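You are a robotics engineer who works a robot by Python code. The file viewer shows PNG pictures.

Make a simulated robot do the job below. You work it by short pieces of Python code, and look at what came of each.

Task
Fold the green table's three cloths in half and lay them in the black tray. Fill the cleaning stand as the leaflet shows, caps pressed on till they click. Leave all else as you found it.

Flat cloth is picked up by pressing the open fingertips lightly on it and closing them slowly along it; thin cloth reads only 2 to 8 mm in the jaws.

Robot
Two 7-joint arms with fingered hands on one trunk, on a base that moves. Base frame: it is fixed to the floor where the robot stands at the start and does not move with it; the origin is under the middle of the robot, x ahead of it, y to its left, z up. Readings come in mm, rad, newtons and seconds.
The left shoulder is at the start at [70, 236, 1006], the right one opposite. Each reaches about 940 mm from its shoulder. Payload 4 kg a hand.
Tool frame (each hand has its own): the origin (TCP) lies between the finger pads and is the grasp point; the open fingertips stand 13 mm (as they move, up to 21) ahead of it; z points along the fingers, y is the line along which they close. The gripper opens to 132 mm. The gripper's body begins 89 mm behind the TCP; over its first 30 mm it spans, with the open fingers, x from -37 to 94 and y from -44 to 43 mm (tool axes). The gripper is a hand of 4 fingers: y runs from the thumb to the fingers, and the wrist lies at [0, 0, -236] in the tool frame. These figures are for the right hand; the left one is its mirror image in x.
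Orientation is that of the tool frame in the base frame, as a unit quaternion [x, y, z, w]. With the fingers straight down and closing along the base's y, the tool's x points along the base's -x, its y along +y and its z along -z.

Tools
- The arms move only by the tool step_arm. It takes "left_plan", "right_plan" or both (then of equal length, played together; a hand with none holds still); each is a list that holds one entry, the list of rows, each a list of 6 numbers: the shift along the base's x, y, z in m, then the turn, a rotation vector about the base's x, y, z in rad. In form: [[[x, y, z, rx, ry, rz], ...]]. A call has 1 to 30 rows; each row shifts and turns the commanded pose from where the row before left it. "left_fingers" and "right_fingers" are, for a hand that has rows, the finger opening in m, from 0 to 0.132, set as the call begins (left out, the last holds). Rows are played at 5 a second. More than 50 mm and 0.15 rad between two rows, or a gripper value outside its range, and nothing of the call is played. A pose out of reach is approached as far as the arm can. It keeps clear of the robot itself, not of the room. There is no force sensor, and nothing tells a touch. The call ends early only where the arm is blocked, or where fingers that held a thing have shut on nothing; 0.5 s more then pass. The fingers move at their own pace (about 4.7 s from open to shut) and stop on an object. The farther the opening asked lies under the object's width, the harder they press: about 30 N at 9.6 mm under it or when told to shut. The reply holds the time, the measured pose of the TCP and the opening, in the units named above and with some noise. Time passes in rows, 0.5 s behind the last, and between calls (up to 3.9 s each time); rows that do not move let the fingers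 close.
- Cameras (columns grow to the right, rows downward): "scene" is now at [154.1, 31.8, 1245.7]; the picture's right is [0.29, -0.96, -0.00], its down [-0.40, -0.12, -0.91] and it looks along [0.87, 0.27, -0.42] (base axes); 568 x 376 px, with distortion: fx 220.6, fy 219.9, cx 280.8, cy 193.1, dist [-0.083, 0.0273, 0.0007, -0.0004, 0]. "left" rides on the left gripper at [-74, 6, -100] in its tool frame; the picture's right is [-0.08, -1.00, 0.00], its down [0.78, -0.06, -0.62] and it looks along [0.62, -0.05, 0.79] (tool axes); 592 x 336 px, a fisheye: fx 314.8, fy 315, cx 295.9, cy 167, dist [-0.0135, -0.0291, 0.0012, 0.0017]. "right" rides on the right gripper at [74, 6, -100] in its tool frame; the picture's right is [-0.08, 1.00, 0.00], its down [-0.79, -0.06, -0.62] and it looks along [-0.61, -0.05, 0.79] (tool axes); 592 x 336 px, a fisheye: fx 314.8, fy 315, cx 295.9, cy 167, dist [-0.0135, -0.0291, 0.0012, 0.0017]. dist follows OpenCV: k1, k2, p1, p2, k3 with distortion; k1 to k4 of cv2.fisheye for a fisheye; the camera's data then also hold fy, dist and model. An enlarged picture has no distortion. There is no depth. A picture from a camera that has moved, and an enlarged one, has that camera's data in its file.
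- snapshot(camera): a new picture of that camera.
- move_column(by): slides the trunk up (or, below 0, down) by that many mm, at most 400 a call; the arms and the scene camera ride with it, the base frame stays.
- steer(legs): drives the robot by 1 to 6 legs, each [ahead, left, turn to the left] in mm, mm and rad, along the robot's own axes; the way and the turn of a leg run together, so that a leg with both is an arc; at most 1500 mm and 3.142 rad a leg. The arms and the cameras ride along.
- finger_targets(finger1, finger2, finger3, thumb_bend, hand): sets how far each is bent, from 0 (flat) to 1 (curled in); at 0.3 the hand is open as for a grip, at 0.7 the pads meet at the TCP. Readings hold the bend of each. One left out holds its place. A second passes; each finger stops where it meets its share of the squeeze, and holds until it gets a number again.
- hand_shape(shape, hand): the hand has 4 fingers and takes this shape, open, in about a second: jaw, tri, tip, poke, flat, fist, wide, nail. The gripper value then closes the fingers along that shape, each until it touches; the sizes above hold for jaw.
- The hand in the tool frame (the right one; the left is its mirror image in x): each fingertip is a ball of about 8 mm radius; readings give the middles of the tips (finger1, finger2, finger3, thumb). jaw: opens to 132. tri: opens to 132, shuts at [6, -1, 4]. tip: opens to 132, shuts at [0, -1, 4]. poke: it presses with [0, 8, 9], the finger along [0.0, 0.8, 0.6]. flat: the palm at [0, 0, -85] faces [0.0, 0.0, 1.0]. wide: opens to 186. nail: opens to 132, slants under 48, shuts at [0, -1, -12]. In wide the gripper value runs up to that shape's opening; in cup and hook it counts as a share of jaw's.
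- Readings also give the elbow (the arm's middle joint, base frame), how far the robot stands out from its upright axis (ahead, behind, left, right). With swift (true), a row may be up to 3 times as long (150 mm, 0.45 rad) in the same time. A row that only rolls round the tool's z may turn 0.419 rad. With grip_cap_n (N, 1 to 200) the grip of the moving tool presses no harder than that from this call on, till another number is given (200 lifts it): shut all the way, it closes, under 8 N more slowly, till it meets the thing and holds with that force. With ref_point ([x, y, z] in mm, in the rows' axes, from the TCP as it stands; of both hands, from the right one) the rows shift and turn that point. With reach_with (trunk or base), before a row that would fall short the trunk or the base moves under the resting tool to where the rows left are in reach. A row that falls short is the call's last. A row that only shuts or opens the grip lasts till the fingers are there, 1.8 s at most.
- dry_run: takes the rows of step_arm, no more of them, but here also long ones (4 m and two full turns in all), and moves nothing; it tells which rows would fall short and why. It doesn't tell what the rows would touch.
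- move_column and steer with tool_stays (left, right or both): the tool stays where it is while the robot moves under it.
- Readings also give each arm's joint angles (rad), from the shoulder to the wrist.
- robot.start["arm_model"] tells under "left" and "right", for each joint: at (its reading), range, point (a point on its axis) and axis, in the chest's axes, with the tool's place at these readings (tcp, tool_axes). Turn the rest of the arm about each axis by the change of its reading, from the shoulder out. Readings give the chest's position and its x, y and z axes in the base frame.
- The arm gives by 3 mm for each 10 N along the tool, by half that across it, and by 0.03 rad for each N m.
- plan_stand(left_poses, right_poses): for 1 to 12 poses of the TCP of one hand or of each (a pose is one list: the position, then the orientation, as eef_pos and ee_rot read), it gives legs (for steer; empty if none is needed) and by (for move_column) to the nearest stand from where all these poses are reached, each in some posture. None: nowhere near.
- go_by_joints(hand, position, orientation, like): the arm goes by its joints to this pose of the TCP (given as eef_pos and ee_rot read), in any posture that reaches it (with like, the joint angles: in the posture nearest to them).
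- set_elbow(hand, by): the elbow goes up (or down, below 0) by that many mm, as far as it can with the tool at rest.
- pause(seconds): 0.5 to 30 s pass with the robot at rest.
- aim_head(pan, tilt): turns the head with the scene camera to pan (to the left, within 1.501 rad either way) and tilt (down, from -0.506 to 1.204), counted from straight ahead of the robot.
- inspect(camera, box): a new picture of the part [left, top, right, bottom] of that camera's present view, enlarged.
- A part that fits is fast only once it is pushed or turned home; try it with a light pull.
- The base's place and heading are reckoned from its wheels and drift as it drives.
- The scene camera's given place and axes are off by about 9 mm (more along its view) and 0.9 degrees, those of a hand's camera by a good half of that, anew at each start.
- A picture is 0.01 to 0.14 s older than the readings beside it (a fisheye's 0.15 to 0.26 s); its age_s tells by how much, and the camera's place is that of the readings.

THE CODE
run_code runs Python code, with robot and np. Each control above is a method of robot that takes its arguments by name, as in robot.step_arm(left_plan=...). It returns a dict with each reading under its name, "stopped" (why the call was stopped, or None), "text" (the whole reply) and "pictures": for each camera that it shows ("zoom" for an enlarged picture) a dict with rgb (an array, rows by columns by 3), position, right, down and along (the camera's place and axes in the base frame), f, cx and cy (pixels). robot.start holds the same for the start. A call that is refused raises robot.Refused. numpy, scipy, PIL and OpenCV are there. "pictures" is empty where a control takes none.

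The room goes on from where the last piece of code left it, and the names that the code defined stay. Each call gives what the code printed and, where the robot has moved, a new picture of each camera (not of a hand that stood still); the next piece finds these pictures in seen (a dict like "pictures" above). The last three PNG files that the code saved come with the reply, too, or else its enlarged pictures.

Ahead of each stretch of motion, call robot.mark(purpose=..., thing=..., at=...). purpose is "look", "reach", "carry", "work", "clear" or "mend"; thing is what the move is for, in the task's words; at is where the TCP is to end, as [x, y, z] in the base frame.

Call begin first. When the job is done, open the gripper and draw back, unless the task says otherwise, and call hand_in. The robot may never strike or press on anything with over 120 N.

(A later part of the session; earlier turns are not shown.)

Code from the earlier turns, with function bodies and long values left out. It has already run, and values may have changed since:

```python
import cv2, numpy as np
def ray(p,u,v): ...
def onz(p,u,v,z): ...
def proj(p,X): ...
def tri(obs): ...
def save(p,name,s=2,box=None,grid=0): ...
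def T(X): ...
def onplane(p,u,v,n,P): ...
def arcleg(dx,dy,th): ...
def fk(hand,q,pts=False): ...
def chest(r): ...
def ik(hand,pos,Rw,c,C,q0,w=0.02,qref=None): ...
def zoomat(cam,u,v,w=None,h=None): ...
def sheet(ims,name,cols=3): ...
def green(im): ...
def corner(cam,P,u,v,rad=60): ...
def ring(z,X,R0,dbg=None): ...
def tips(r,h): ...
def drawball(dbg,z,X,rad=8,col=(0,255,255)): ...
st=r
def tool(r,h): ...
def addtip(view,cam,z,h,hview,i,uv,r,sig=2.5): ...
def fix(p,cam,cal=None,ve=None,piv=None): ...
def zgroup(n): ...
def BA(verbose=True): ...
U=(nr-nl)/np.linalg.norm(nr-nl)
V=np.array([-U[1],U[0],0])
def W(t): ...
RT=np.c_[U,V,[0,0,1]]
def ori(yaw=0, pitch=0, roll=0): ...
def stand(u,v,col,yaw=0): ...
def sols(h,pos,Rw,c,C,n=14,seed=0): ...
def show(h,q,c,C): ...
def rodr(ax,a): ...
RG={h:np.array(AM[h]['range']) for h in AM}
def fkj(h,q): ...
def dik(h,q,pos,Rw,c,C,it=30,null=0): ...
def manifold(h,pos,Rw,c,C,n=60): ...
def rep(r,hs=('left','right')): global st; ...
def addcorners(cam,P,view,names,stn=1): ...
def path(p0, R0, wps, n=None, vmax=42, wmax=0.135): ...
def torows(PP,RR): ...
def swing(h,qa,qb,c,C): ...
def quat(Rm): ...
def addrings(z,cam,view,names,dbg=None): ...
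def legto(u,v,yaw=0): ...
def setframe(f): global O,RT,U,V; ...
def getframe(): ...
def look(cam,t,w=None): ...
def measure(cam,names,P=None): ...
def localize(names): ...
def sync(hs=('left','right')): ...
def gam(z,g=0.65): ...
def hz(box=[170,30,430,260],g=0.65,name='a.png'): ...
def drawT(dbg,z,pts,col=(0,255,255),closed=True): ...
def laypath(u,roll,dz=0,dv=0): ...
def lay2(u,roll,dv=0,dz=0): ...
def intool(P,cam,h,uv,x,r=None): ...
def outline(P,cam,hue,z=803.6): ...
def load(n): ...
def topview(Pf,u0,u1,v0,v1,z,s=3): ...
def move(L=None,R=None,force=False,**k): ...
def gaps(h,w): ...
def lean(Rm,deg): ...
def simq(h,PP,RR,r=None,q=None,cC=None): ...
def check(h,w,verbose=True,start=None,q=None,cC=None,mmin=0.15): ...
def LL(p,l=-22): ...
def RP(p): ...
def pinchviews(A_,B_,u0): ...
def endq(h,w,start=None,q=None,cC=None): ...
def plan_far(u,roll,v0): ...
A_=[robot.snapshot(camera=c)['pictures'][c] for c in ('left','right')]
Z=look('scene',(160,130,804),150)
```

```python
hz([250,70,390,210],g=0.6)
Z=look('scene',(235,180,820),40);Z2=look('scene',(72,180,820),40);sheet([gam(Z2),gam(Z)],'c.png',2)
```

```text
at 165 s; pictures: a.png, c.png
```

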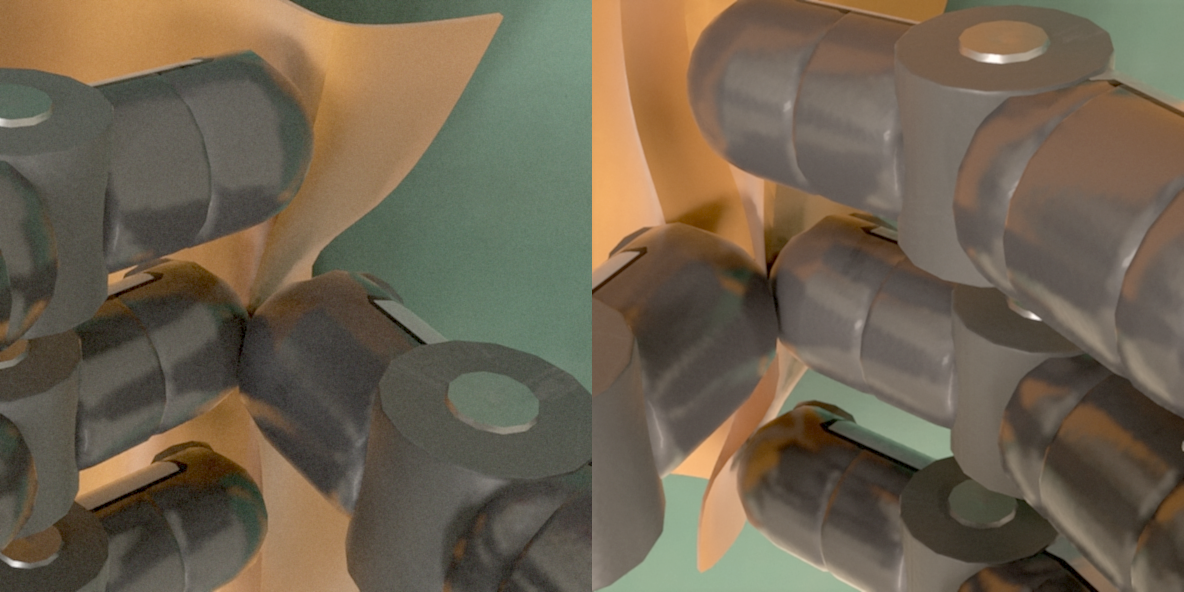

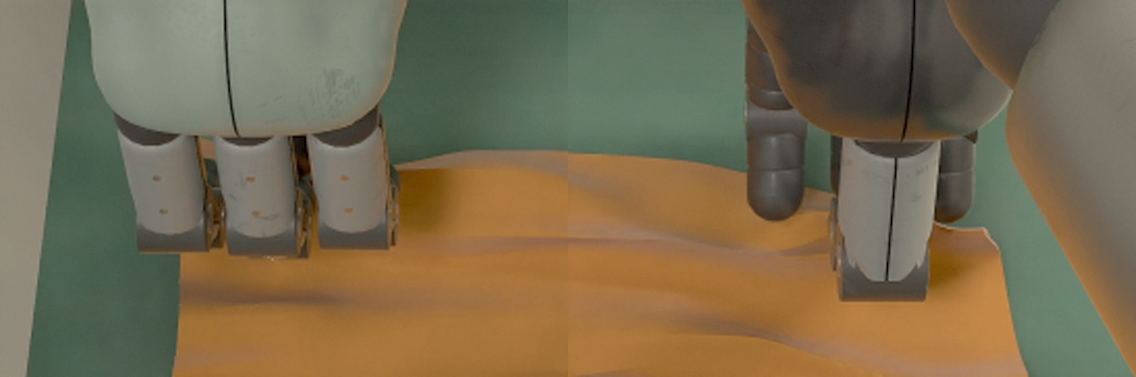

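```python
def hang(u,roll,du=0):
    return [((u,205,862),ori(0,10,roll)),((u-2,235,920),ori(0,28,roll))],[((u-4,262,985),ori(0,48,roll)),((u-5,320,1034),ori(0,64,roll)),((u-5,392,1036),ori(0,71,roll))]
La,Lb=hang(72,180);Ra,Rb=hang(235,0)
check('left',La+Lb);check('right',Ra+Rb)
robot.mark(purpose='carry',thing='orange cloth',at=list(W((233,235,920))))
r=move(L=La,R=Ra,vmax=25,wmax=.1)
hz([130,0,470,300])
Z=look('scene',(160,180,840),170);save(Z,'c.png',1.5)
```

```text
left OK shelf gap 135, wall gap 806, err 0.1, margin 0.22 (j3) end [ 1.57  0.29 -2.35  1.42 -0.06 -0.98 -0.78] marg 0.22 elbow [-143.   16. 1362.] j5 [  21.  142. 1171.]
right OK shelf gap 94, wall gap 365, err 0.1, margin 0.29 (j2) end [ 0.75  0.29 -1.18  1.33  0.52 -0.81  0.78] marg 0.69 elbow [ 478.  -79. 1143.] j5 [ 270.  104. 1092.]
t 167.0 stopped None base [ 169.9 -389.4] 0.5 chest z 1385.8
  left [ 70.3 234.2 921.3] z [-0.     0.469 -0.883] y [-0.002 -0.883 -0.469] w 0.0 bend [0.75, 0.72, 0.74, 0.67] q [ 1.45  0.39 -1.98  1.56 -0.9  -0.55 -0.49] elbow [-173.    3. 1333.]
  right [233.5 234.6 920.6] z [ 0.002  0.467 -0.884] y [0.004 0.884 0.467] w 2.3 bend [0.74, 0.72, 0.74, 0.65] q [ 0.34  0.09 -0.56  1.59  0.04 -1.42  0.54] elbow [ 421. -181. 1068.]
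   off cmd left [ 0.3 -0.8  1.3] rot [-0.04  0.08 -0.11] [[-22.4, -3.7, 4.4], [0.1, 1.8, 5.5], [23.0, -4.6, 4.5], [0.6, -12.4, 2.1]]
   off cmd right [ 0.5 -0.4  0.6] rot [-0.15 -0.02 -0.25] [[23.0, -3.2, 4.1], [-0.1, 1.8, 4.8], [-23.5, -4.1, 4.0], [0.8, -15.1, 2.1]]
at 167 s; pictures: scene, right, left, a.png, c.png
```

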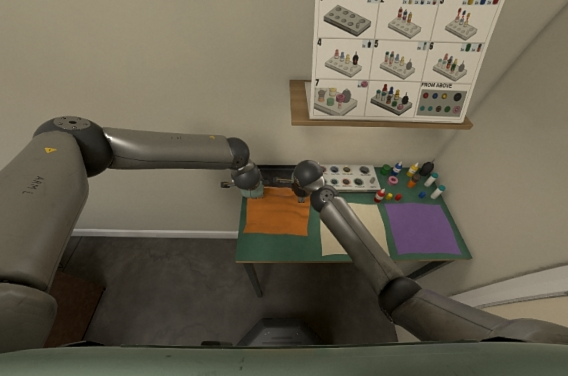

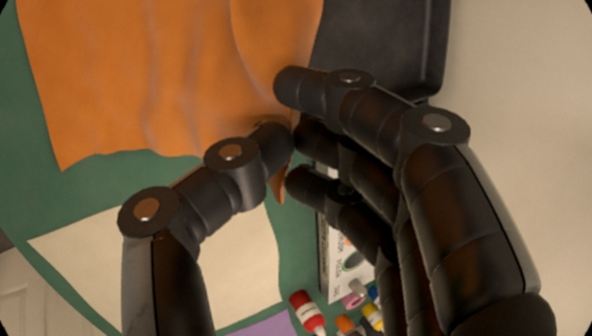

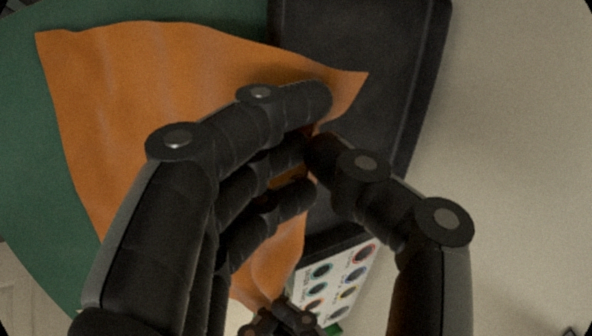

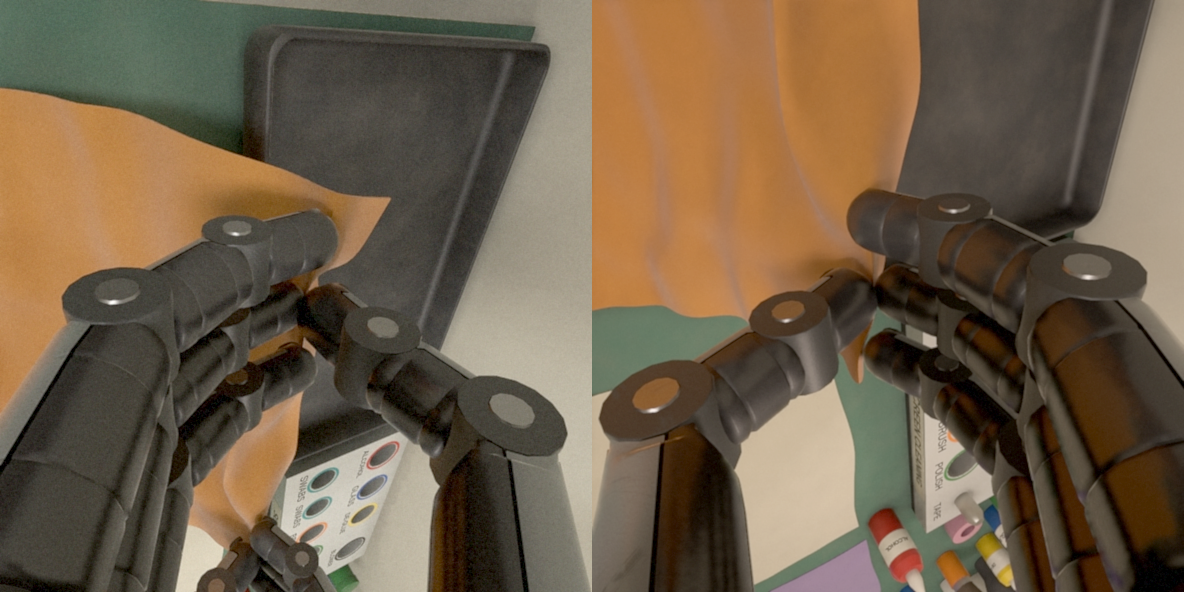

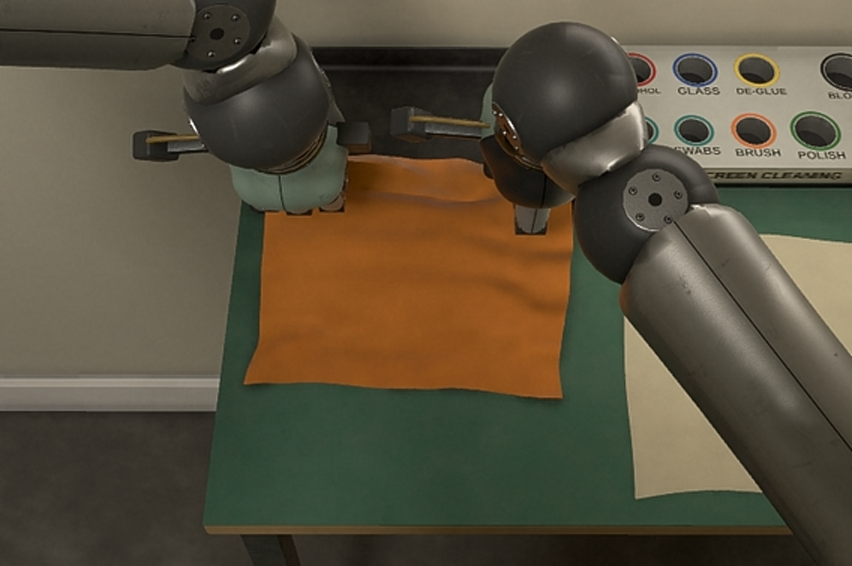

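```python
for p in (45,55,62,70):
    print(p);check('left',[((68,262,985),ori(0,min(p,42),180)),((67,320,1034),ori(0,p-5,180)),((67,392,1036),ori(0,p,180))])
```

```text
45
left OK shelf gap 121, wall gap 808, err 0.1, margin 0.57 (j3) end [ 1.57  0.32 -1.97  1.27 -0.71 -0.52 -0.71] marg 0.60 elbow [-148.   15. 1373.] j5 [  41.  198. 1272.]
55
left OK shelf gap 126, wall gap 808, err 0.1, margin 0.49 (j3) end [ 1.56  0.35 -2.07  1.38 -0.5  -0.72 -0.73] marg 0.49 elbow [-159.   12. 1368.] j5 [  33.  172. 1237.]
62
left OK shelf gap 137, wall gap 808, err 0.1, margin 0.38 (j3) end [ 1.57  0.34 -2.19  1.41 -0.32 -0.84 -0.74] marg 0.38 elbow [-156.   13. 1368.] j5 [  28.  157. 1210.]
70
left OK shelf gap 152, wall gap 808, err 0.1, margin 0.22 (j3) end [ 1.58  0.29 -2.34  1.42 -0.1  -0.96 -0.75] marg 0.22 elbow [-142.   16. 1366.] j5 [  23.  144. 1176.]
at 167 s; pictures: none, as the robot has not moved
```

```python
robot.mark(purpose='carry',thing='orange cloth',at=list(W((230,392,1036))))
Lb=[((68,262,985),ori(0,40,180)),((66.5,320,1036),ori(0,47,180)),((66.5,394,1038),ori(0,50,180))]
r=move(L=Lb,R=Rb,vmax=26,wmax=.1,post=2)
hz([130,0,470,300])
Z=look('scene',(150,380,880),150);save(gam(Z),'c.png',1.5)
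```

```text
t 170.2 stopped None base [ 169.9 -389.4] 0.5 chest z 1385.5
  left [  66.3  393.  1038.3] z [-0.002  0.765 -0.644] y [ 0.001 -0.644 -0.765] w 2.1 bend [0.73, 0.72, 0.73, 0.67] q [ 1.57  0.35 -2.    1.35 -0.62 -0.64 -0.71] elbow [-160.   11. 1372.]
  right [ 229.8  391.3 1036. ] z [-0.003  0.945 -0.327] y [-0.003  0.327  0.945] w 2.3 bend [0.74, 0.72, 0.74, 0.65] q [ 0.73  0.3  -1.16  1.36  0.53 -0.81  0.75] elbow [ 479.  -85. 1141.]
   off cmd left [-0.2 -1.   0.3] rot [-0.11  0.04  0.1 ] [[-23.2, 0.1, 2.5], [0.0, 3.6, 4.8], [22.3, 1.0, 5.1], [0.0, -11.5, 1.7]]
   off cmd right [-0.2 -0.7  0. ] rot [-0.08 -0.12  0.25] [[23.0, -3.2, 4.1], [-0.1, 1.8, 4.8], [-23.5, -4.1, 4.0], [-0.1, -14.6, 1.8]]
at 171 s; pictures: scene, right, left, a.png, c.png
```

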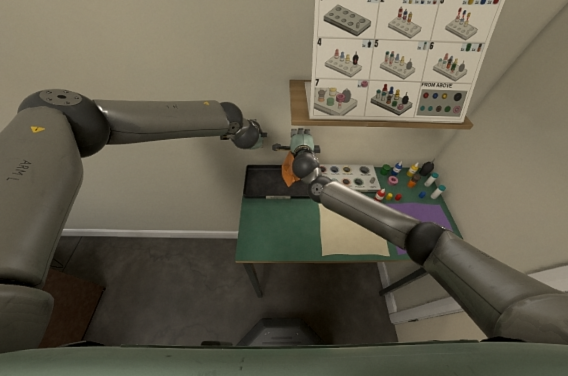

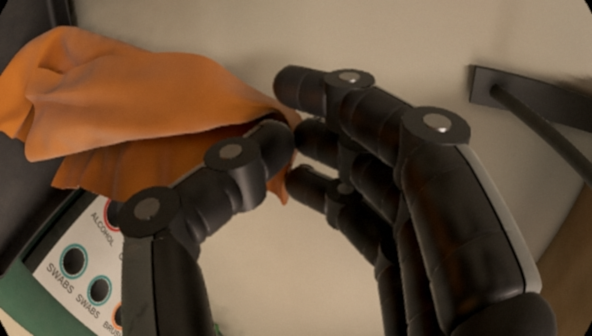

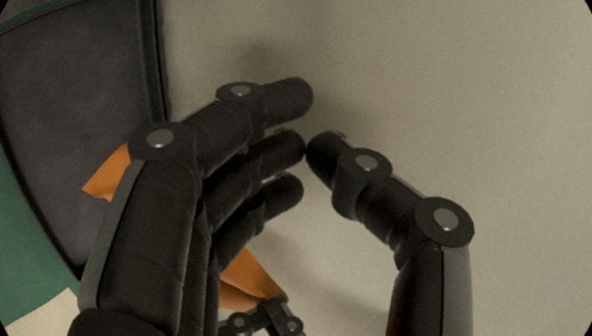

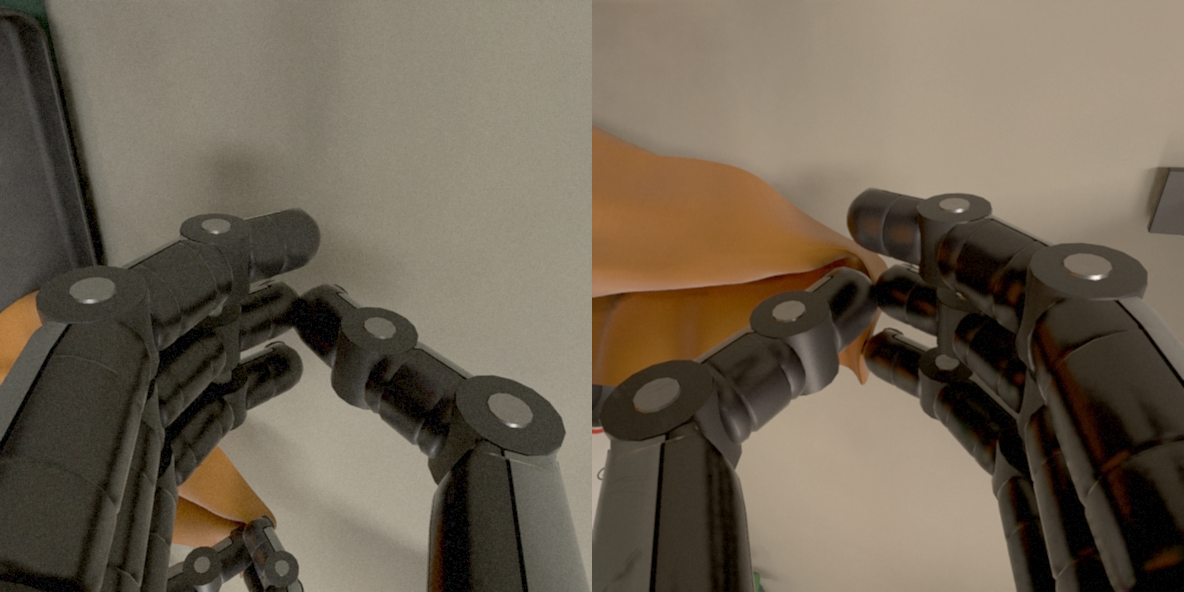

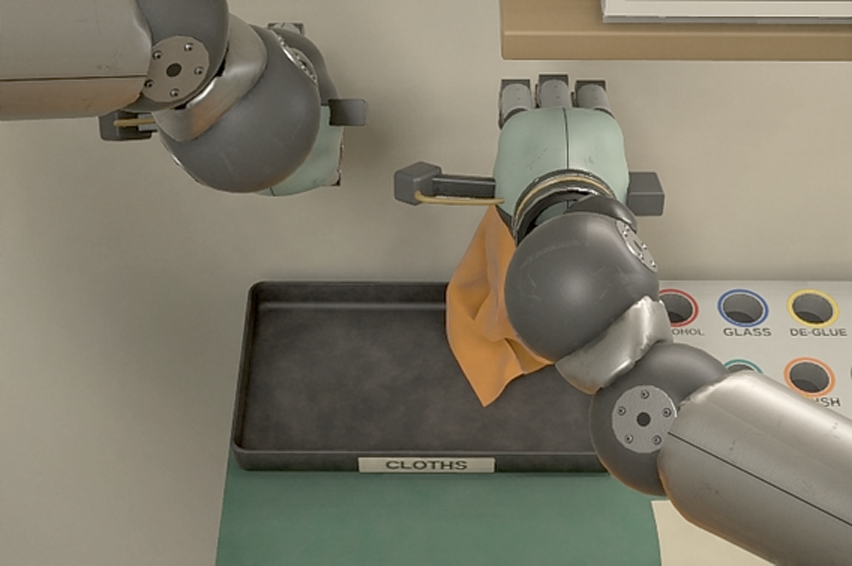

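```python
PS=look('scene',(210,390,880),60);PR=fix(robot.snapshot(camera='right')['pictures']['right'],'right');PL=fix(robot.snapshot(camera='left')['pictures']['left'],'left')
save(gam(PS),'a.png',1.6,grid=50);save(gam(PR),'b.png',2.2,grid=50);save(gam(PL),'c.png',2.2,grid=50)
```

```text
at 171 s; pictures: a.png, b.png, c.png
```

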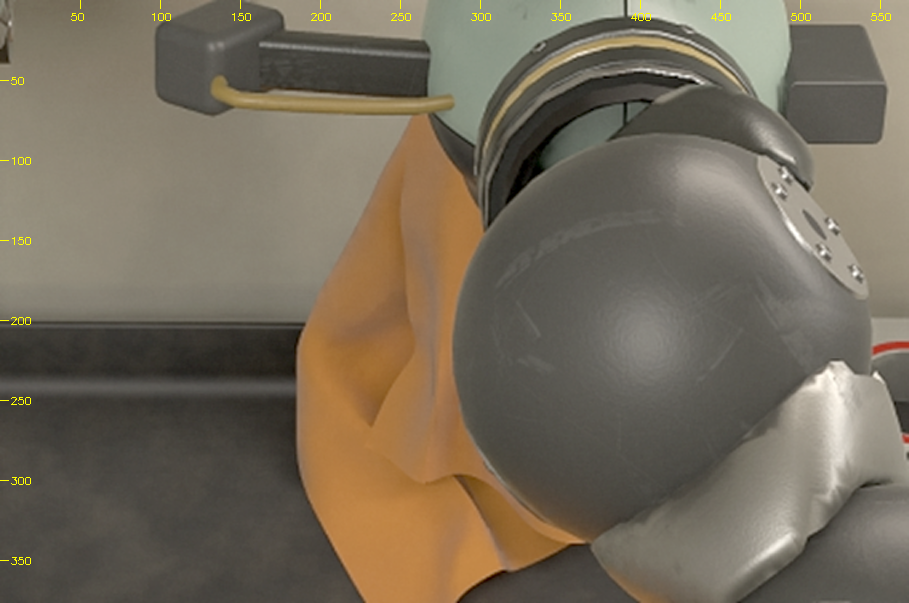

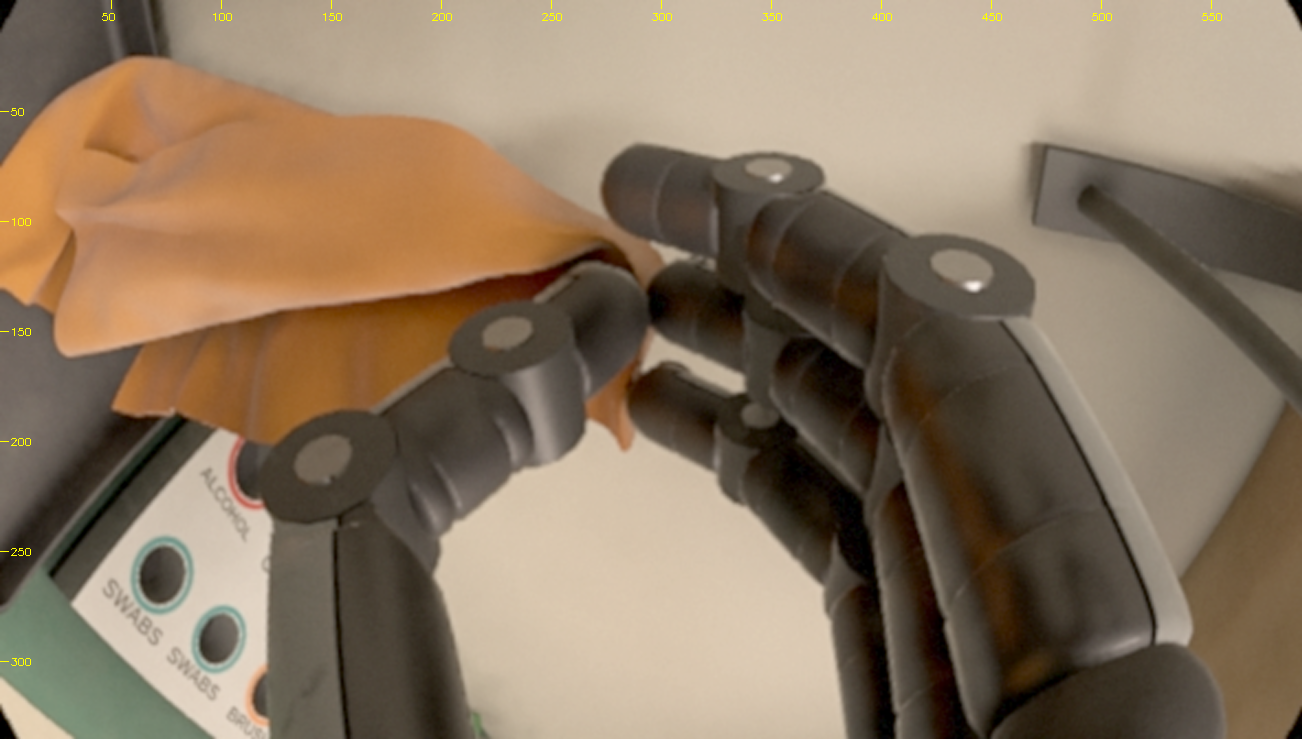

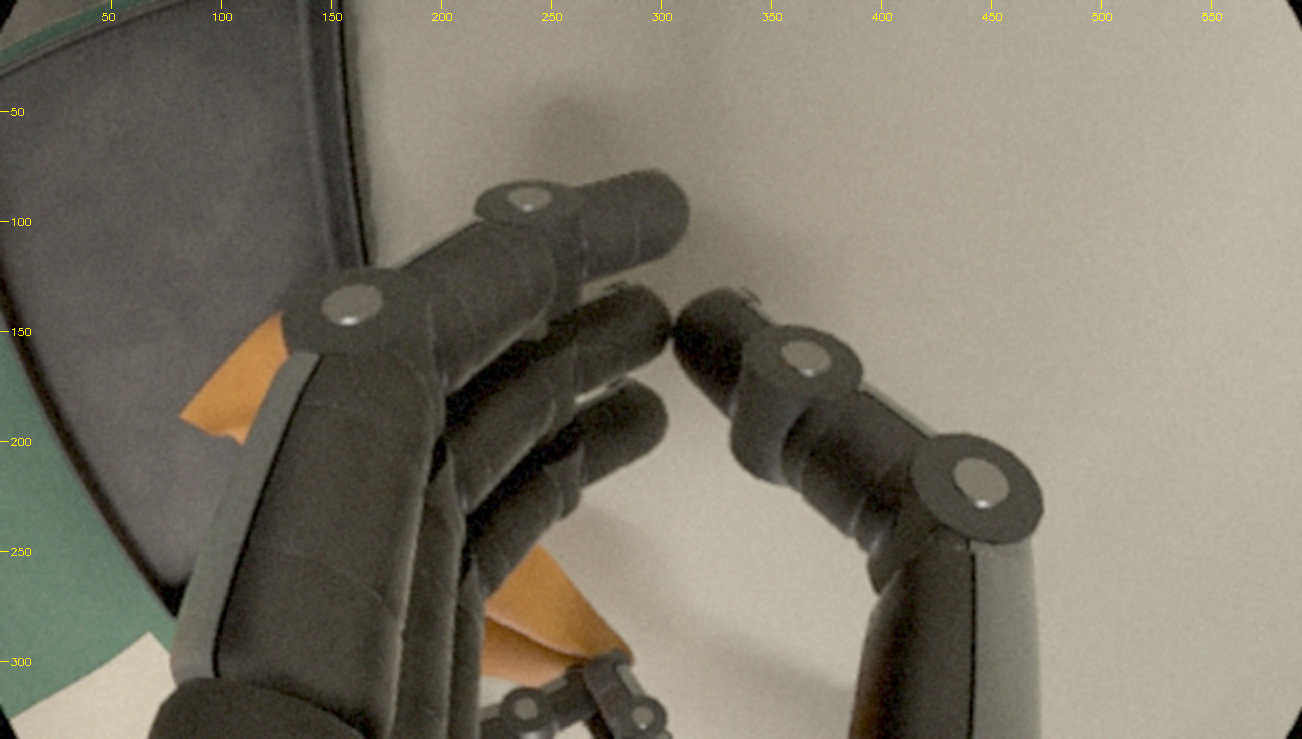

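```python
for px in [(475,65),(469,100),(493,88)]:
    print('plate',T(onplane(PR,*px,V,W((0,453,0)))).round())
print('strut',[T(onplane(PR,585,180,U,W((uu,0,0)))).round() for uu in (225,235,245)])
for a,b in [((232,277),(26,95)),((267,300),(30,160)),((365,340),(30,160)),((267,300),(26,95)),((232,277),(40,68)),((295,297),(33,105))]:
    X,e=tri([(PS,*a),(PR,*b)]);print(a,b,T(X).round(),e,round(np.linalg.norm(X-tool(st,'right')[0])))
print('tip in tray',T(onz(PL,81,189,807)).round())
for px in [(30,160),(26,95),(51,186),(150,137)]:
    o,d=ray(PR,*px);print(px,[ (T(o+d*t).round(),round(np.linalg.norm(o+d*t-tool(st,'right')[0]))) for t in (180,210,240)])
z1=robot.inspect(camera='right',box=[0,10,200,210])['pictures']['zoom'];save(gam(z1),'a.png',1.5)
```

```text
plate [ 211.  453. 1106.]
plate [ 231.  453. 1106.]
plate [ 222.  453. 1118.]
strut [array([ 225.,  389., 1152.]), array([ 235.,  404., 1165.]), array([ 245.,  419., 1179.])]
(232, 277) (26, 95) [192. 364. 862.] [6.2, 6.2] 181
(267, 300) (30, 160) [212. 334. 891.] [14.7, 14.7] 157
(365, 340) (30, 160) [250. 358. 822.] [1.3, 1.3] 217
(267, 300) (26, 95) [204. 378. 826.] [0.3, 0.3] 212
(232, 277) (40, 68) [190. 401. 816.] [2.7, 2.7] 223
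(295, 297) (33, 105) [216. 382. 823.] [0.8, 0.8] 214
tip in tray [197. 330. 807.]
(30, 160) [(array([221., 338., 905.]), 142), (array([231., 345., 877.]), 166), (array([241., 352., 850.]), 191)]
(26, 95) [(array([191., 353., 901.]), 145), (array([196., 362., 873.]), 169), (array([201., 372., 845.]), 194)]
(51, 186) [(array([239., 340., 912.]), 134), (array([251., 347., 886.]), 158), (array([264., 354., 860.]), 183)]
(150, 137) [(array([242., 396., 943.]), 94), (array([256., 413., 921.]), 119), (array([269., 429., 900.]), 146)]
at 171 s; pictures: a.png
```

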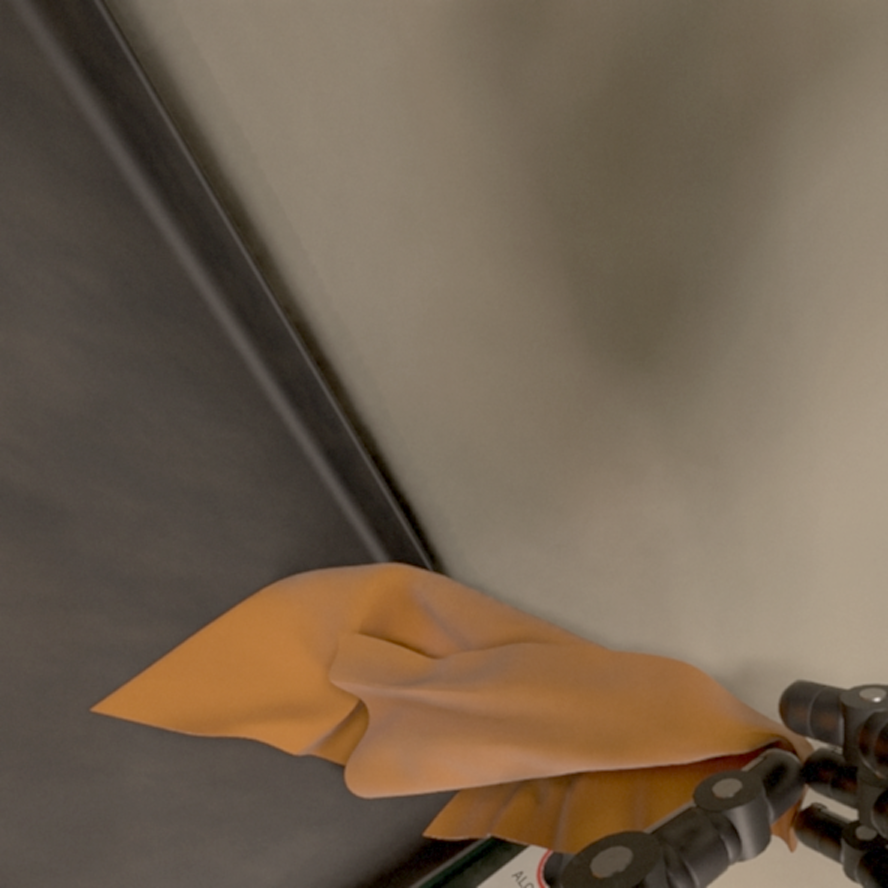

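```python
Rw=[((228,310,1042),ori(0,68,0)),((222,220,1080),ori(-8,62,0)),((215,165,1118),ori(-20,58,0))]
check('right',Rw)
for roll in (270,250,230):
  for yaw in (0,-15,-30):
    print(roll,yaw,end=' ');check('left',[((55,300,1030),ori(0,52,185)),((50,160,990),ori(yaw/2,56,(roll+180)/2)),((120,50,950),ori(yaw,60,roll))])
print((RT.T@ori(0,60,270)).round(2))
```

```text
right BAD shelf gap 95, wall gap 367, err 2.6, margin 0.00 (j6) end [ 1.27  0.33 -1.84  2.03  0.64 -2.01  1.36] marg 0.00 elbow [ 491.    2. 1278.] j5 [ 219.  -28. 1213.]
270 0 left BAD shelf gap 123, wall gap 758, err 0.1, margin 0.15 (j3) end [ 1.27  0.28 -2.33  2.11 -0.16 -1.75  0.89] marg 0.23 elbow [-140.   -4. 1265.] j5 [  71. -113. 1113.]
270 -15 left BAD shelf gap 123, wall gap 799, err 0.1, margin 0.06 (j3) end [ 0.53  0.61 -1.85  2.1   1.33 -0.86 -1.28] marg 0.14 elbow [-237. -177. 1120.] j5 [  32. -214. 1045.]
270 -30 left OK shelf gap 123, wall gap 812, err 0.1, margin 0.23 (j3) end [ 1.01  0.71 -2.32  2.14  1.03 -0.79 -0.79] marg 0.25 elbow [-273.  -97. 1221.] j5 [ -50. -166. 1062.]
250 0 left OK shelf gap 123, wall gap 758, err 0.1, margin 0.18 (j3) end [ 1.27  0.28 -2.33  2.11 -0.17 -1.75  0.54] marg 0.23 elbow [-140.   -4. 1265.] j5 [  71. -113. 1113.]
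250 -15 left BAD shelf gap 123, wall gap 799, err 0.1, margin 0.06 (j5) end [ 0.57  0.6  -1.89  2.1   1.36 -0.87 -1.62] marg 0.11 elbow [-235. -168. 1124.] j5 [  31. -213. 1044.]
250 -30 left OK shelf gap 123, wall gap 812, err 0.1, margin 0.20 (j3) end [ 1.01  0.71 -2.32  2.14  1.03 -0.79 -1.14] marg 0.25 elbow [-273.  -97. 1221.] j5 [ -50. -166. 1062.]
230 0 left OK shelf gap 123, wall gap 758, err 0.1, margin 0.22 (j3) end [ 1.27  0.28 -2.33  2.11 -0.16 -1.75  0.19] marg 0.23 elbow [-140.   -4. 1265.] j5 [  71. -113. 1113.]
230 -15 left BAD shelf gap 123, wall gap 799, err 0.1, margin 0.04 (j3) end [ 0.57  0.6  -1.89  2.1   1.36 -0.87 -1.97] marg 0.11 elbow [-235. -168. 1124.] j5 [  31. -213. 1044.]
230 -30 left OK shelf gap 123, wall gap 812, err 0.1, margin 0.19 (j3) end [ 1.    0.71 -2.3   2.14  1.02 -0.79 -1.49] marg 0.26 elbow [-274. -100. 1219.] j5 [ -50. -166. 1062.]
[[ 0.    1.    0.  ]
 [ 0.5  -0.    0.87]
 [ 0.87 -0.   -0.5 ]]
at 171 s; pictures: none, as the robot has not moved
```

```python
print(RG['right'].T.round(2)); print(RG['left'].T.round(2))
for yaw,p,v in [(0,58,165),(0,45,165),(10,58,165),(0,58,200),(0,35,150),(-15,35,150),(-20,20,120)]:
    print(yaw,p,v,end=' ');check('right',[((228,310,1042),ori(0,68,0)),((225,225,1075),ori(yaw/2,(p+68)/2,0)),((222,v,1115),ori(yaw,p,0))])
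```

```text
[[-1.15 -0.4  -2.57  0.03 -1.47 -2.01 -3.  ]
 [ 2.97  2.57  2.57  2.51  1.47  2.01  3.  ]]
[[-1.15 -0.4  -2.57  0.03 -1.47 -2.01 -3.  ]
 [ 2.97  2.57  2.57  2.51  1.47  2.01  3.  ]]
0 58 165 right BAD shelf gap 95, wall gap 348, err 0.0, margin 0.02 (j5) end [ 1.41  0.43 -2.13  2.17  1.24 -1.7   0.84] marg 0.23 elbow [ 527.    0. 1315.] j5 [ 280.  -54. 1191.]
0 45 165 right OK shelf gap 95, wall gap 340, err 0.0, margin 0.21 (j6) end [ 0.89  0.47 -1.39  2.15  0.94 -1.8   0.48] marg 0.21 elbow [ 536.  -63. 1187.] j5 [ 257.  -38. 1222.]
10 58 165 right OK shelf gap 95, wall gap 305, err 0.0, margin 0.28 (j4) end [ 0.82  0.59 -1.5   2.24  1.04 -1.42  0.36] marg 0.28 elbow [ 573.  -93. 1179.] j5 [ 292.  -76. 1185.]
0 58 200 right BAD shelf gap 95, wall gap 339, err 0.1, margin 0.10 (j5) end [ 1.14  0.48 -1.79  2.07  1.2  -1.6   0.57] marg 0.27 elbow [ 539.  -29. 1245.] j5 [ 264.  -34. 1183.]
0 35 150 right BAD shelf gap 95, wall gap 353, err 0.0, margin 0.07 (j6) end [ 0.64  0.33 -0.99  2.14  0.59 -1.94  0.45] marg 0.07 elbow [ 494. -105. 1125.] j5 [ 254.  -23. 1248.]
-15 35 150 right BAD shelf gap 95, wall gap 367, err 13.8, margin 0.00 (j6) end [ 0.71  0.29 -1.03  2.07  0.38 -2.01  0.89] marg 0.00 elbow [ 481.  -85. 1138.] j5 [ 235.  -10. 1254.]
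-20 20 120 right BAD shelf gap 95, wall gap 367, err 95.8, margin 0.00 (j6) end [ 0.5  -0.   -0.62  2.05  0.   -2.01  0.94] marg 0.00 elbow [ 388. -130. 1093.] j5 [ 235.    8. 1285.]
at 171 s; pictures: none, as the robot has not moved
```

```python
Rw=[((228,315,1046),ori(0,66,0)),((226,250,1068),ori(2,56,0)),((224,205,1090),ori(4,48,0))]
Lw=[((55,310,1020),ori(-5,50,185)),((50,220,975),ori(-15,50,195)),((65,165,935),ori(-25,50,205))]
if check('right',Rw) and check('left',Lw):
    robot.mark(purpose='mend',thing='orange cloth',at=list(W((224,205,1090))))
    r=move(L=Lw,R=Rw,vmax=24,wmax=.1,lf=36,post=3)
    PS=look('scene',(210,220,900),110);PR=fix(robot.snapshot(camera='right')['pictures']['right'],'right');PL=fix(robot.snapshot(camera='left')['pictures']['left'],'left')
    save(gam(PS),'a.png',1.6,grid=50);save(gam(PR),'b.png',2.2,grid=50);save(gam(PL),'c.png',2.2,grid=50)
```

```text
right OK shelf gap 94, wall gap 350, err 0.0, margin 0.45 (j4) end [ 0.52  0.39 -0.94  2.07  0.45 -1.53  0.5 ] marg 0.45 elbow [ 513. -138. 1107.] j5 [ 277.  -16. 1199.]
left OK shelf gap 123, wall gap 812, err 0.1, margin 0.22 (j3) end [ 1.4   0.73 -2.31  1.97  0.19 -0.77 -1.06] marg 0.26 elbow [-279.  -56. 1319.] j5 [ -78.  -13. 1126.]
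t 173.9 stopped None base [ 169.9 -389.3] 0.5 chest z 1385.0
  left [ 64.5 164.  936. ] z [ 0.319  0.696 -0.644] y [ 0.136 -0.706 -0.695] w 36.1 bend [0.59, 0.59, 0.59, 0.59] q [ 1.29  0.79 -2.16  1.98  0.15 -0.78 -1.14] elbow [-295.  -78. 1297.]
  right [ 223.7  204.5 1090.4] z [-0.052  0.744 -0.667] y [-0.045  0.665  0.745] w 2.3 bend [0.74, 0.72, 0.74, 0.65] q [ 0.52  0.4  -0.95  2.08  0.45 -1.53  0.51] elbow [ 516. -141. 1108.]
   off cmd left [-0.5 -1.   1. ] rot [0.04 0.22 0.18] [[-23.3, 26.2, 5.3], [-0.2, 26.2, 5.1], [23.3, 25.6, 5.5], [-0.3, -27.6, 4.5]]
   off cmd right [-0.3 -0.5  0.4] rot [ 0.19  0.1  -0.06] [[23.0, -3.2, 4.1], [-0.1, 1.8, 4.8], [-23.5, -4.1, 4.0], [-0.1, -14.6, 1.8]]
at 175 s; pictures: scene, right, left, a.png, b.png, c.png
```

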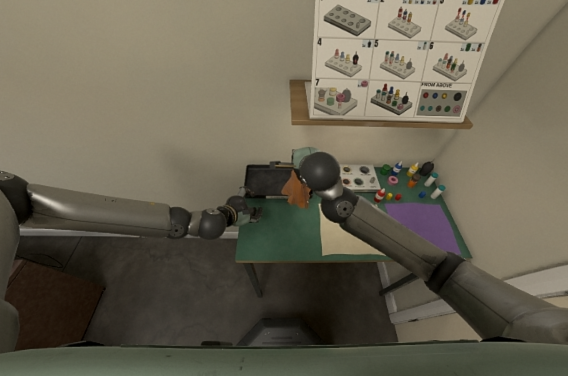

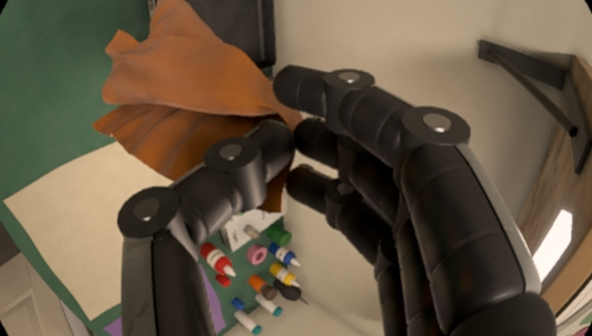

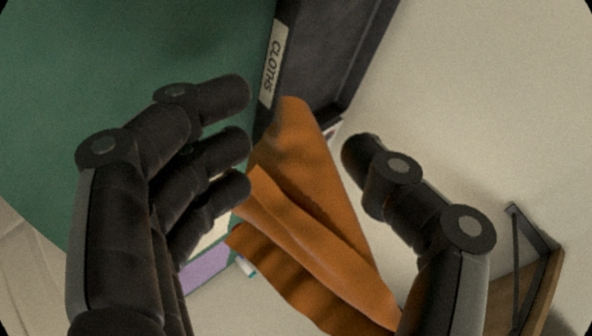

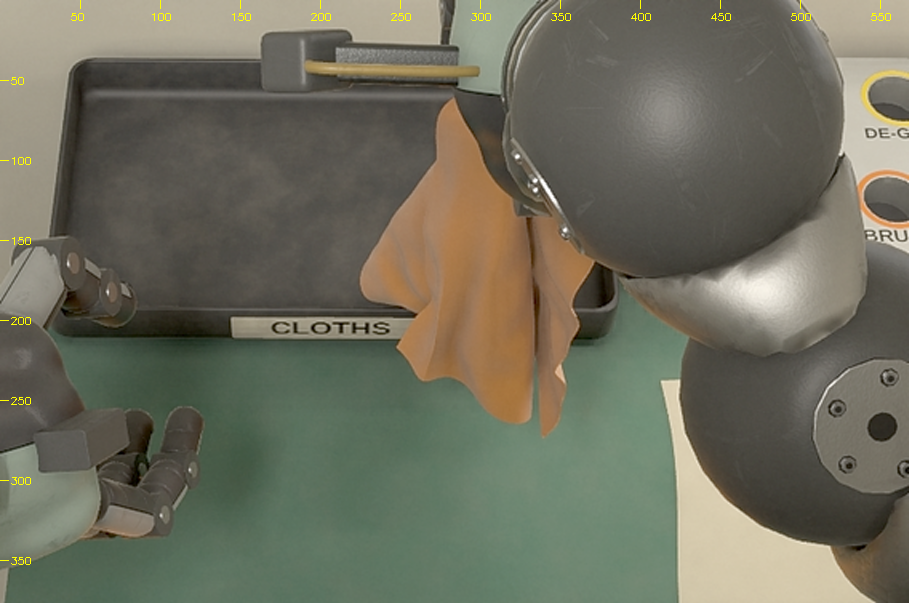

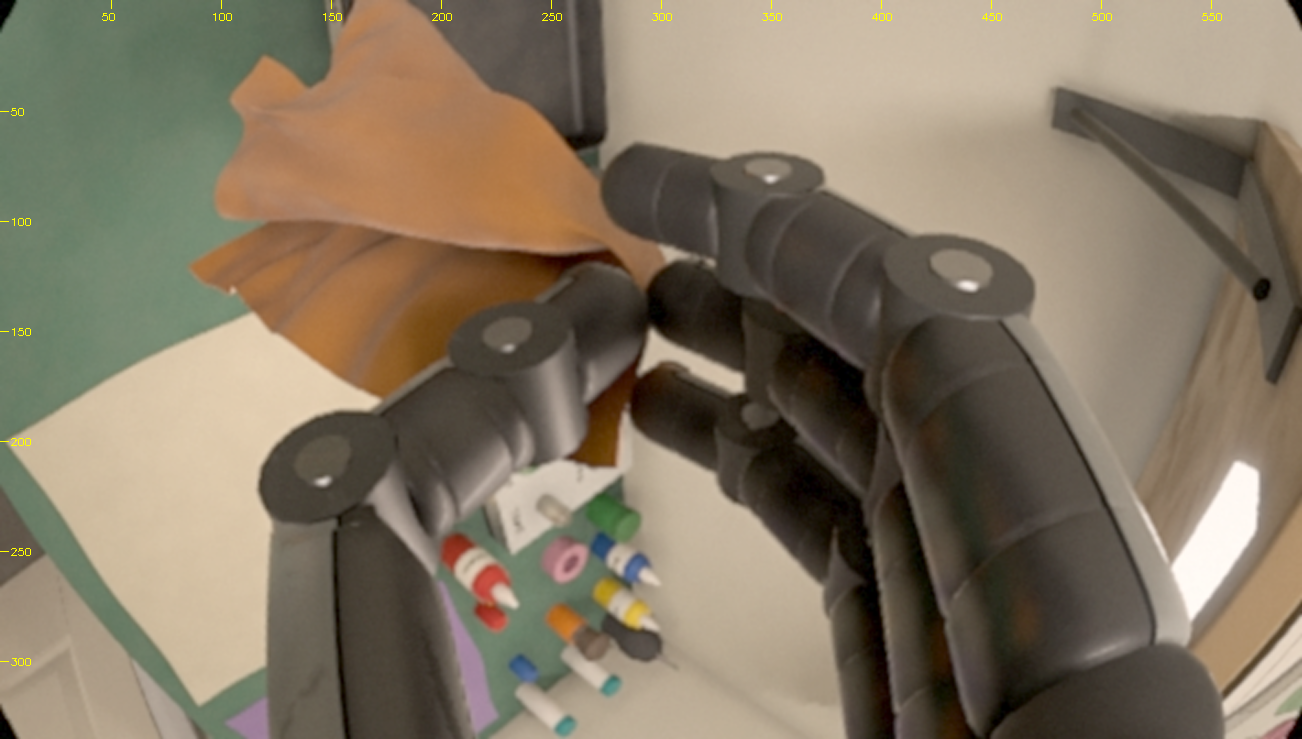

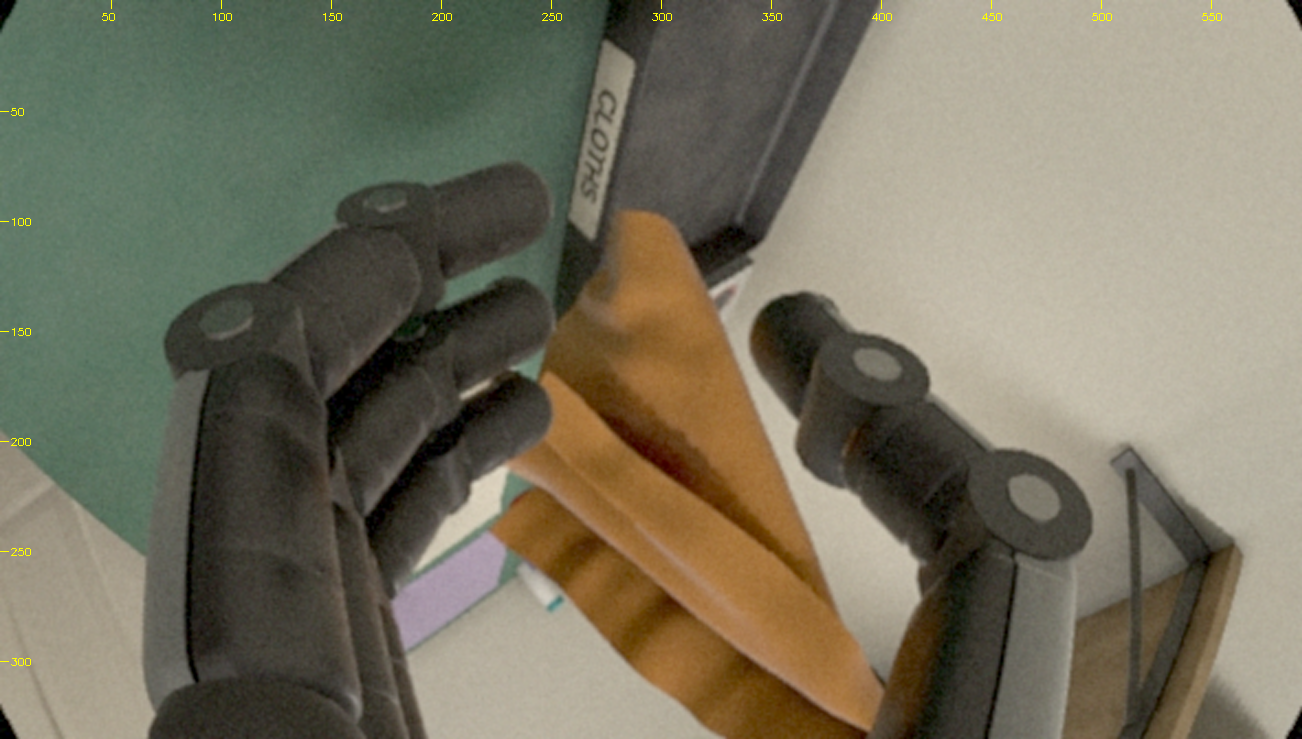

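```python
for name,obs in dict(nr=[(PS,340,272),(PR,87,121),(PL,222,241)],roll=[(PS,326,263),(PR,100,97),(PL,229,208)],pl=[(PS,265,237),(PR,104,45),(PL,247,169)],pl2=[(PS,248,216),(PR,119,25)],spine=[(PS,225,178),(PL,295,95)]).items():
    X,e=tri(obs);print(name,T(X).round(),e,round(np.linalg.norm(X-tool(st,'right')[0])))
z1=robot.inspect(camera='right',box=[70,10,230,170])['pictures']['zoom'];save(gam(z1),'a.png',1.5)
z2=robot.inspect(camera='left',box=[200,130,360,290])['pictures']['zoom'];save(gam(z2),'b.png',1.5)
z3=look('scene',(215,190,900),36);save(gam(z3),'c.png',1.6)
```

```text
nr [246. 155. 896.] [2.4, 2.9, 2.3] 201
roll [239. 177. 875.] [2.7, 2.8, 4.3] 217
pl [194. 197. 872.] [1.2, 6.4, 5.3] 220
pl2 [181. 202. 894.] [0.4, 0.4] 201
spine [164. 272. 847.] [1.8, 1.8] 260
at 176 s; pictures: a.png, b.png, c.png
```

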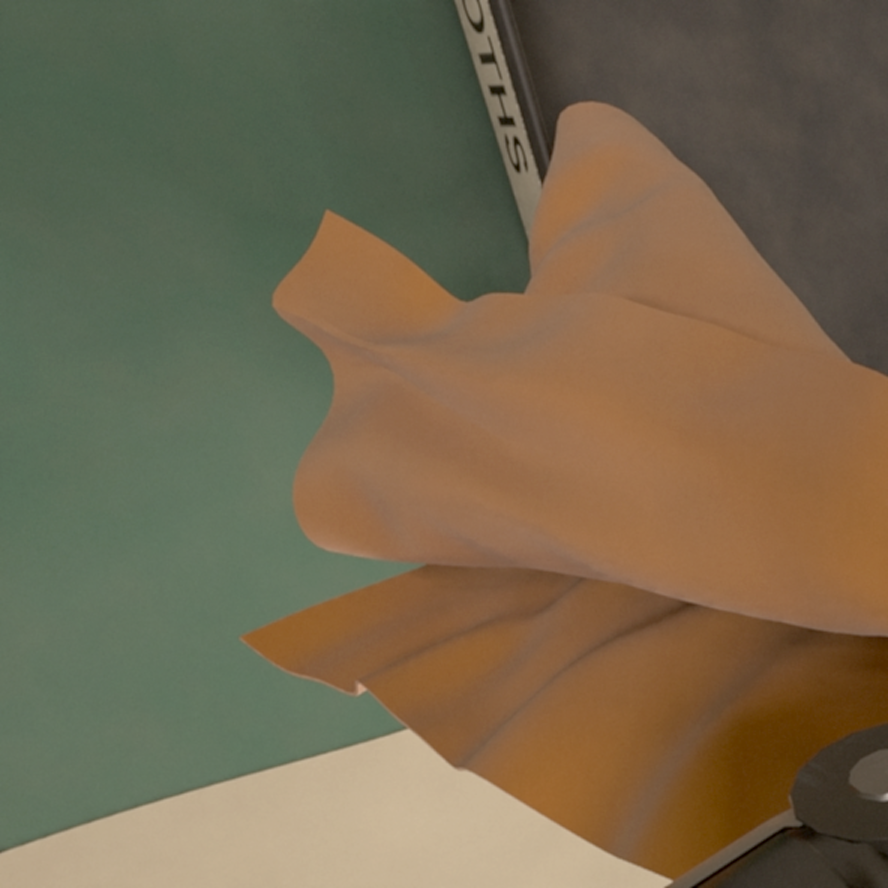

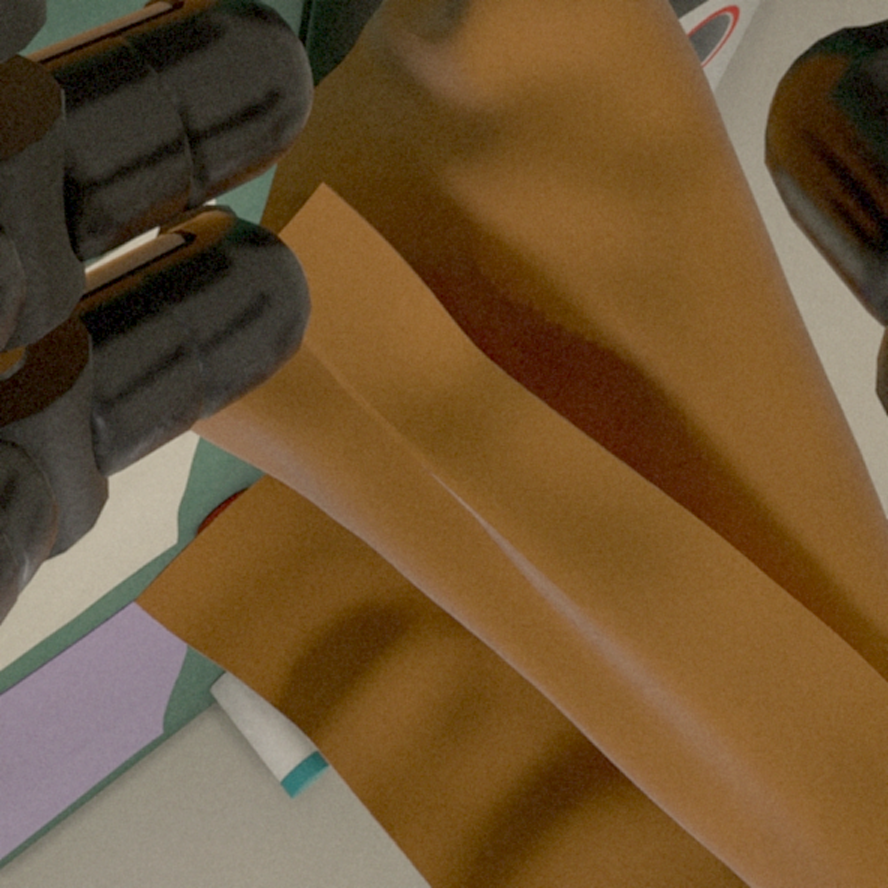

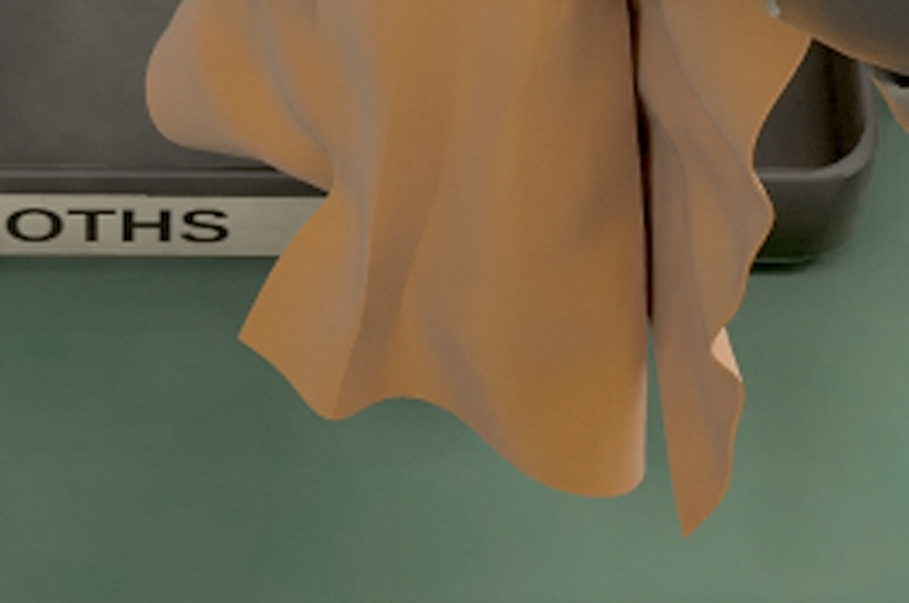

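```python
Zr=fix(z1,'right');Zl=fix(z2,'left');print(Zr['rgb'].shape,Zl['rgb'].shape,z3['rgb'].shape)
def S_(p,s): return ((p[0]+.5)/s-.5,(p[1]+.5)/s-.5)
X,e=tri([(Zr,*S_((326,210),1.5)),(Zl,*S_((324,184),1.5)),(z3,*S_((238,338),1.6))]);print('corner',T(X).round(1),e)
X,e=tri([(Zr,*S_((273,302),1.5)),(z3,*S_((333,419),1.6))]);print('crease end',T(X).round(1),e)
X,e=tri([(Zr,*S_((330,380),1.5)),(z3,*S_((400,397),1.6))]);print('valley',T(X).round(1),e)
def curve(Pa,pa,Pb,pb):
    pb=np.array(pb,float);t=np.linspace(0,len(pb)-1,200);B=np.c_[np.interp(t,range(len(pb)),pb[:,0]),np.interp(t,range(len(pb)),pb[:,1])]
    for p in pa:
        best=min((tri([(Pa,*p),(Pb,*b)]) for b in B),key=lambda x:x[1][0]);print(T(best[0]).round(1),best[1])
curve(Zl,[S_(p,1.5) for p in [(400,255),(440,305),(480,352),(600,450),(750,570)]],Zr,[S_(p,1.5) for p in [(326,210),(400,255),(462,301),(500,293),(620,297),(720,328),(850,362),(888,375)]])
for yaw,p in [(-50,60),(-65,65),(-75,65)]:
    Rg=ori(yaw,p,270);zt=RT.T@Rg[:,2];g=np.array([203,200,918.]);print(yaw,p,end=' ')
    check('left',[((100,175,940),ori((yaw-25)/2,58,240)),(g-45*zt,Rg),(g,Rg)])
```

```text
(592, 592, 3) (592, 592, 3) (377, 568, 3)
corner [180.1 202.5 877.7] [1.2, 1.8, 1.1]
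crease end [195.  186.4 877. ] [0.4, 0.4]
valley [207.6 188.5 881.6] [2.5, 2.5]
[194.1 212.5 890.2] [0.0, 0.0]
[197.2 213.3 900.3] [0.0, 0.0]
[195.5 212.1 911.3] [0.0, 0.0]
[193.3 215.  936.4] [0.1, 0.1]
[193.2 219.8 965.4] [0.1, 0.1]
-50 60 left OK shelf gap 247, wall gap 795, err 0.1, margin 0.41 (j3) end [ 1.08  0.57 -1.92  1.6   0.17 -0.28 -0.34] marg 0.64 elbow [-228.  -58. 1230.] j5 [ -20.   40. 1068.]
-65 65 left OK shelf gap 257, wall gap 824, err 0.1, margin 0.41 (j3) end [ 1.09  0.56 -1.95  1.43  0.18  0.13 -0.41] marg 0.62 elbow [-226.  -55. 1234.] j5 [ -50.   72. 1054.]
-75 65 left OK shelf gap 253, wall gap 834, err 0.1, margin 0.41 (j3) end [ 1.13  0.52 -1.96  1.31  0.11  0.36 -0.45] marg 0.61 elbow [-214.  -45. 1240.] j5 [ -57.  104. 1060.]
at 176 s; pictures: none, as the robot has not moved
```

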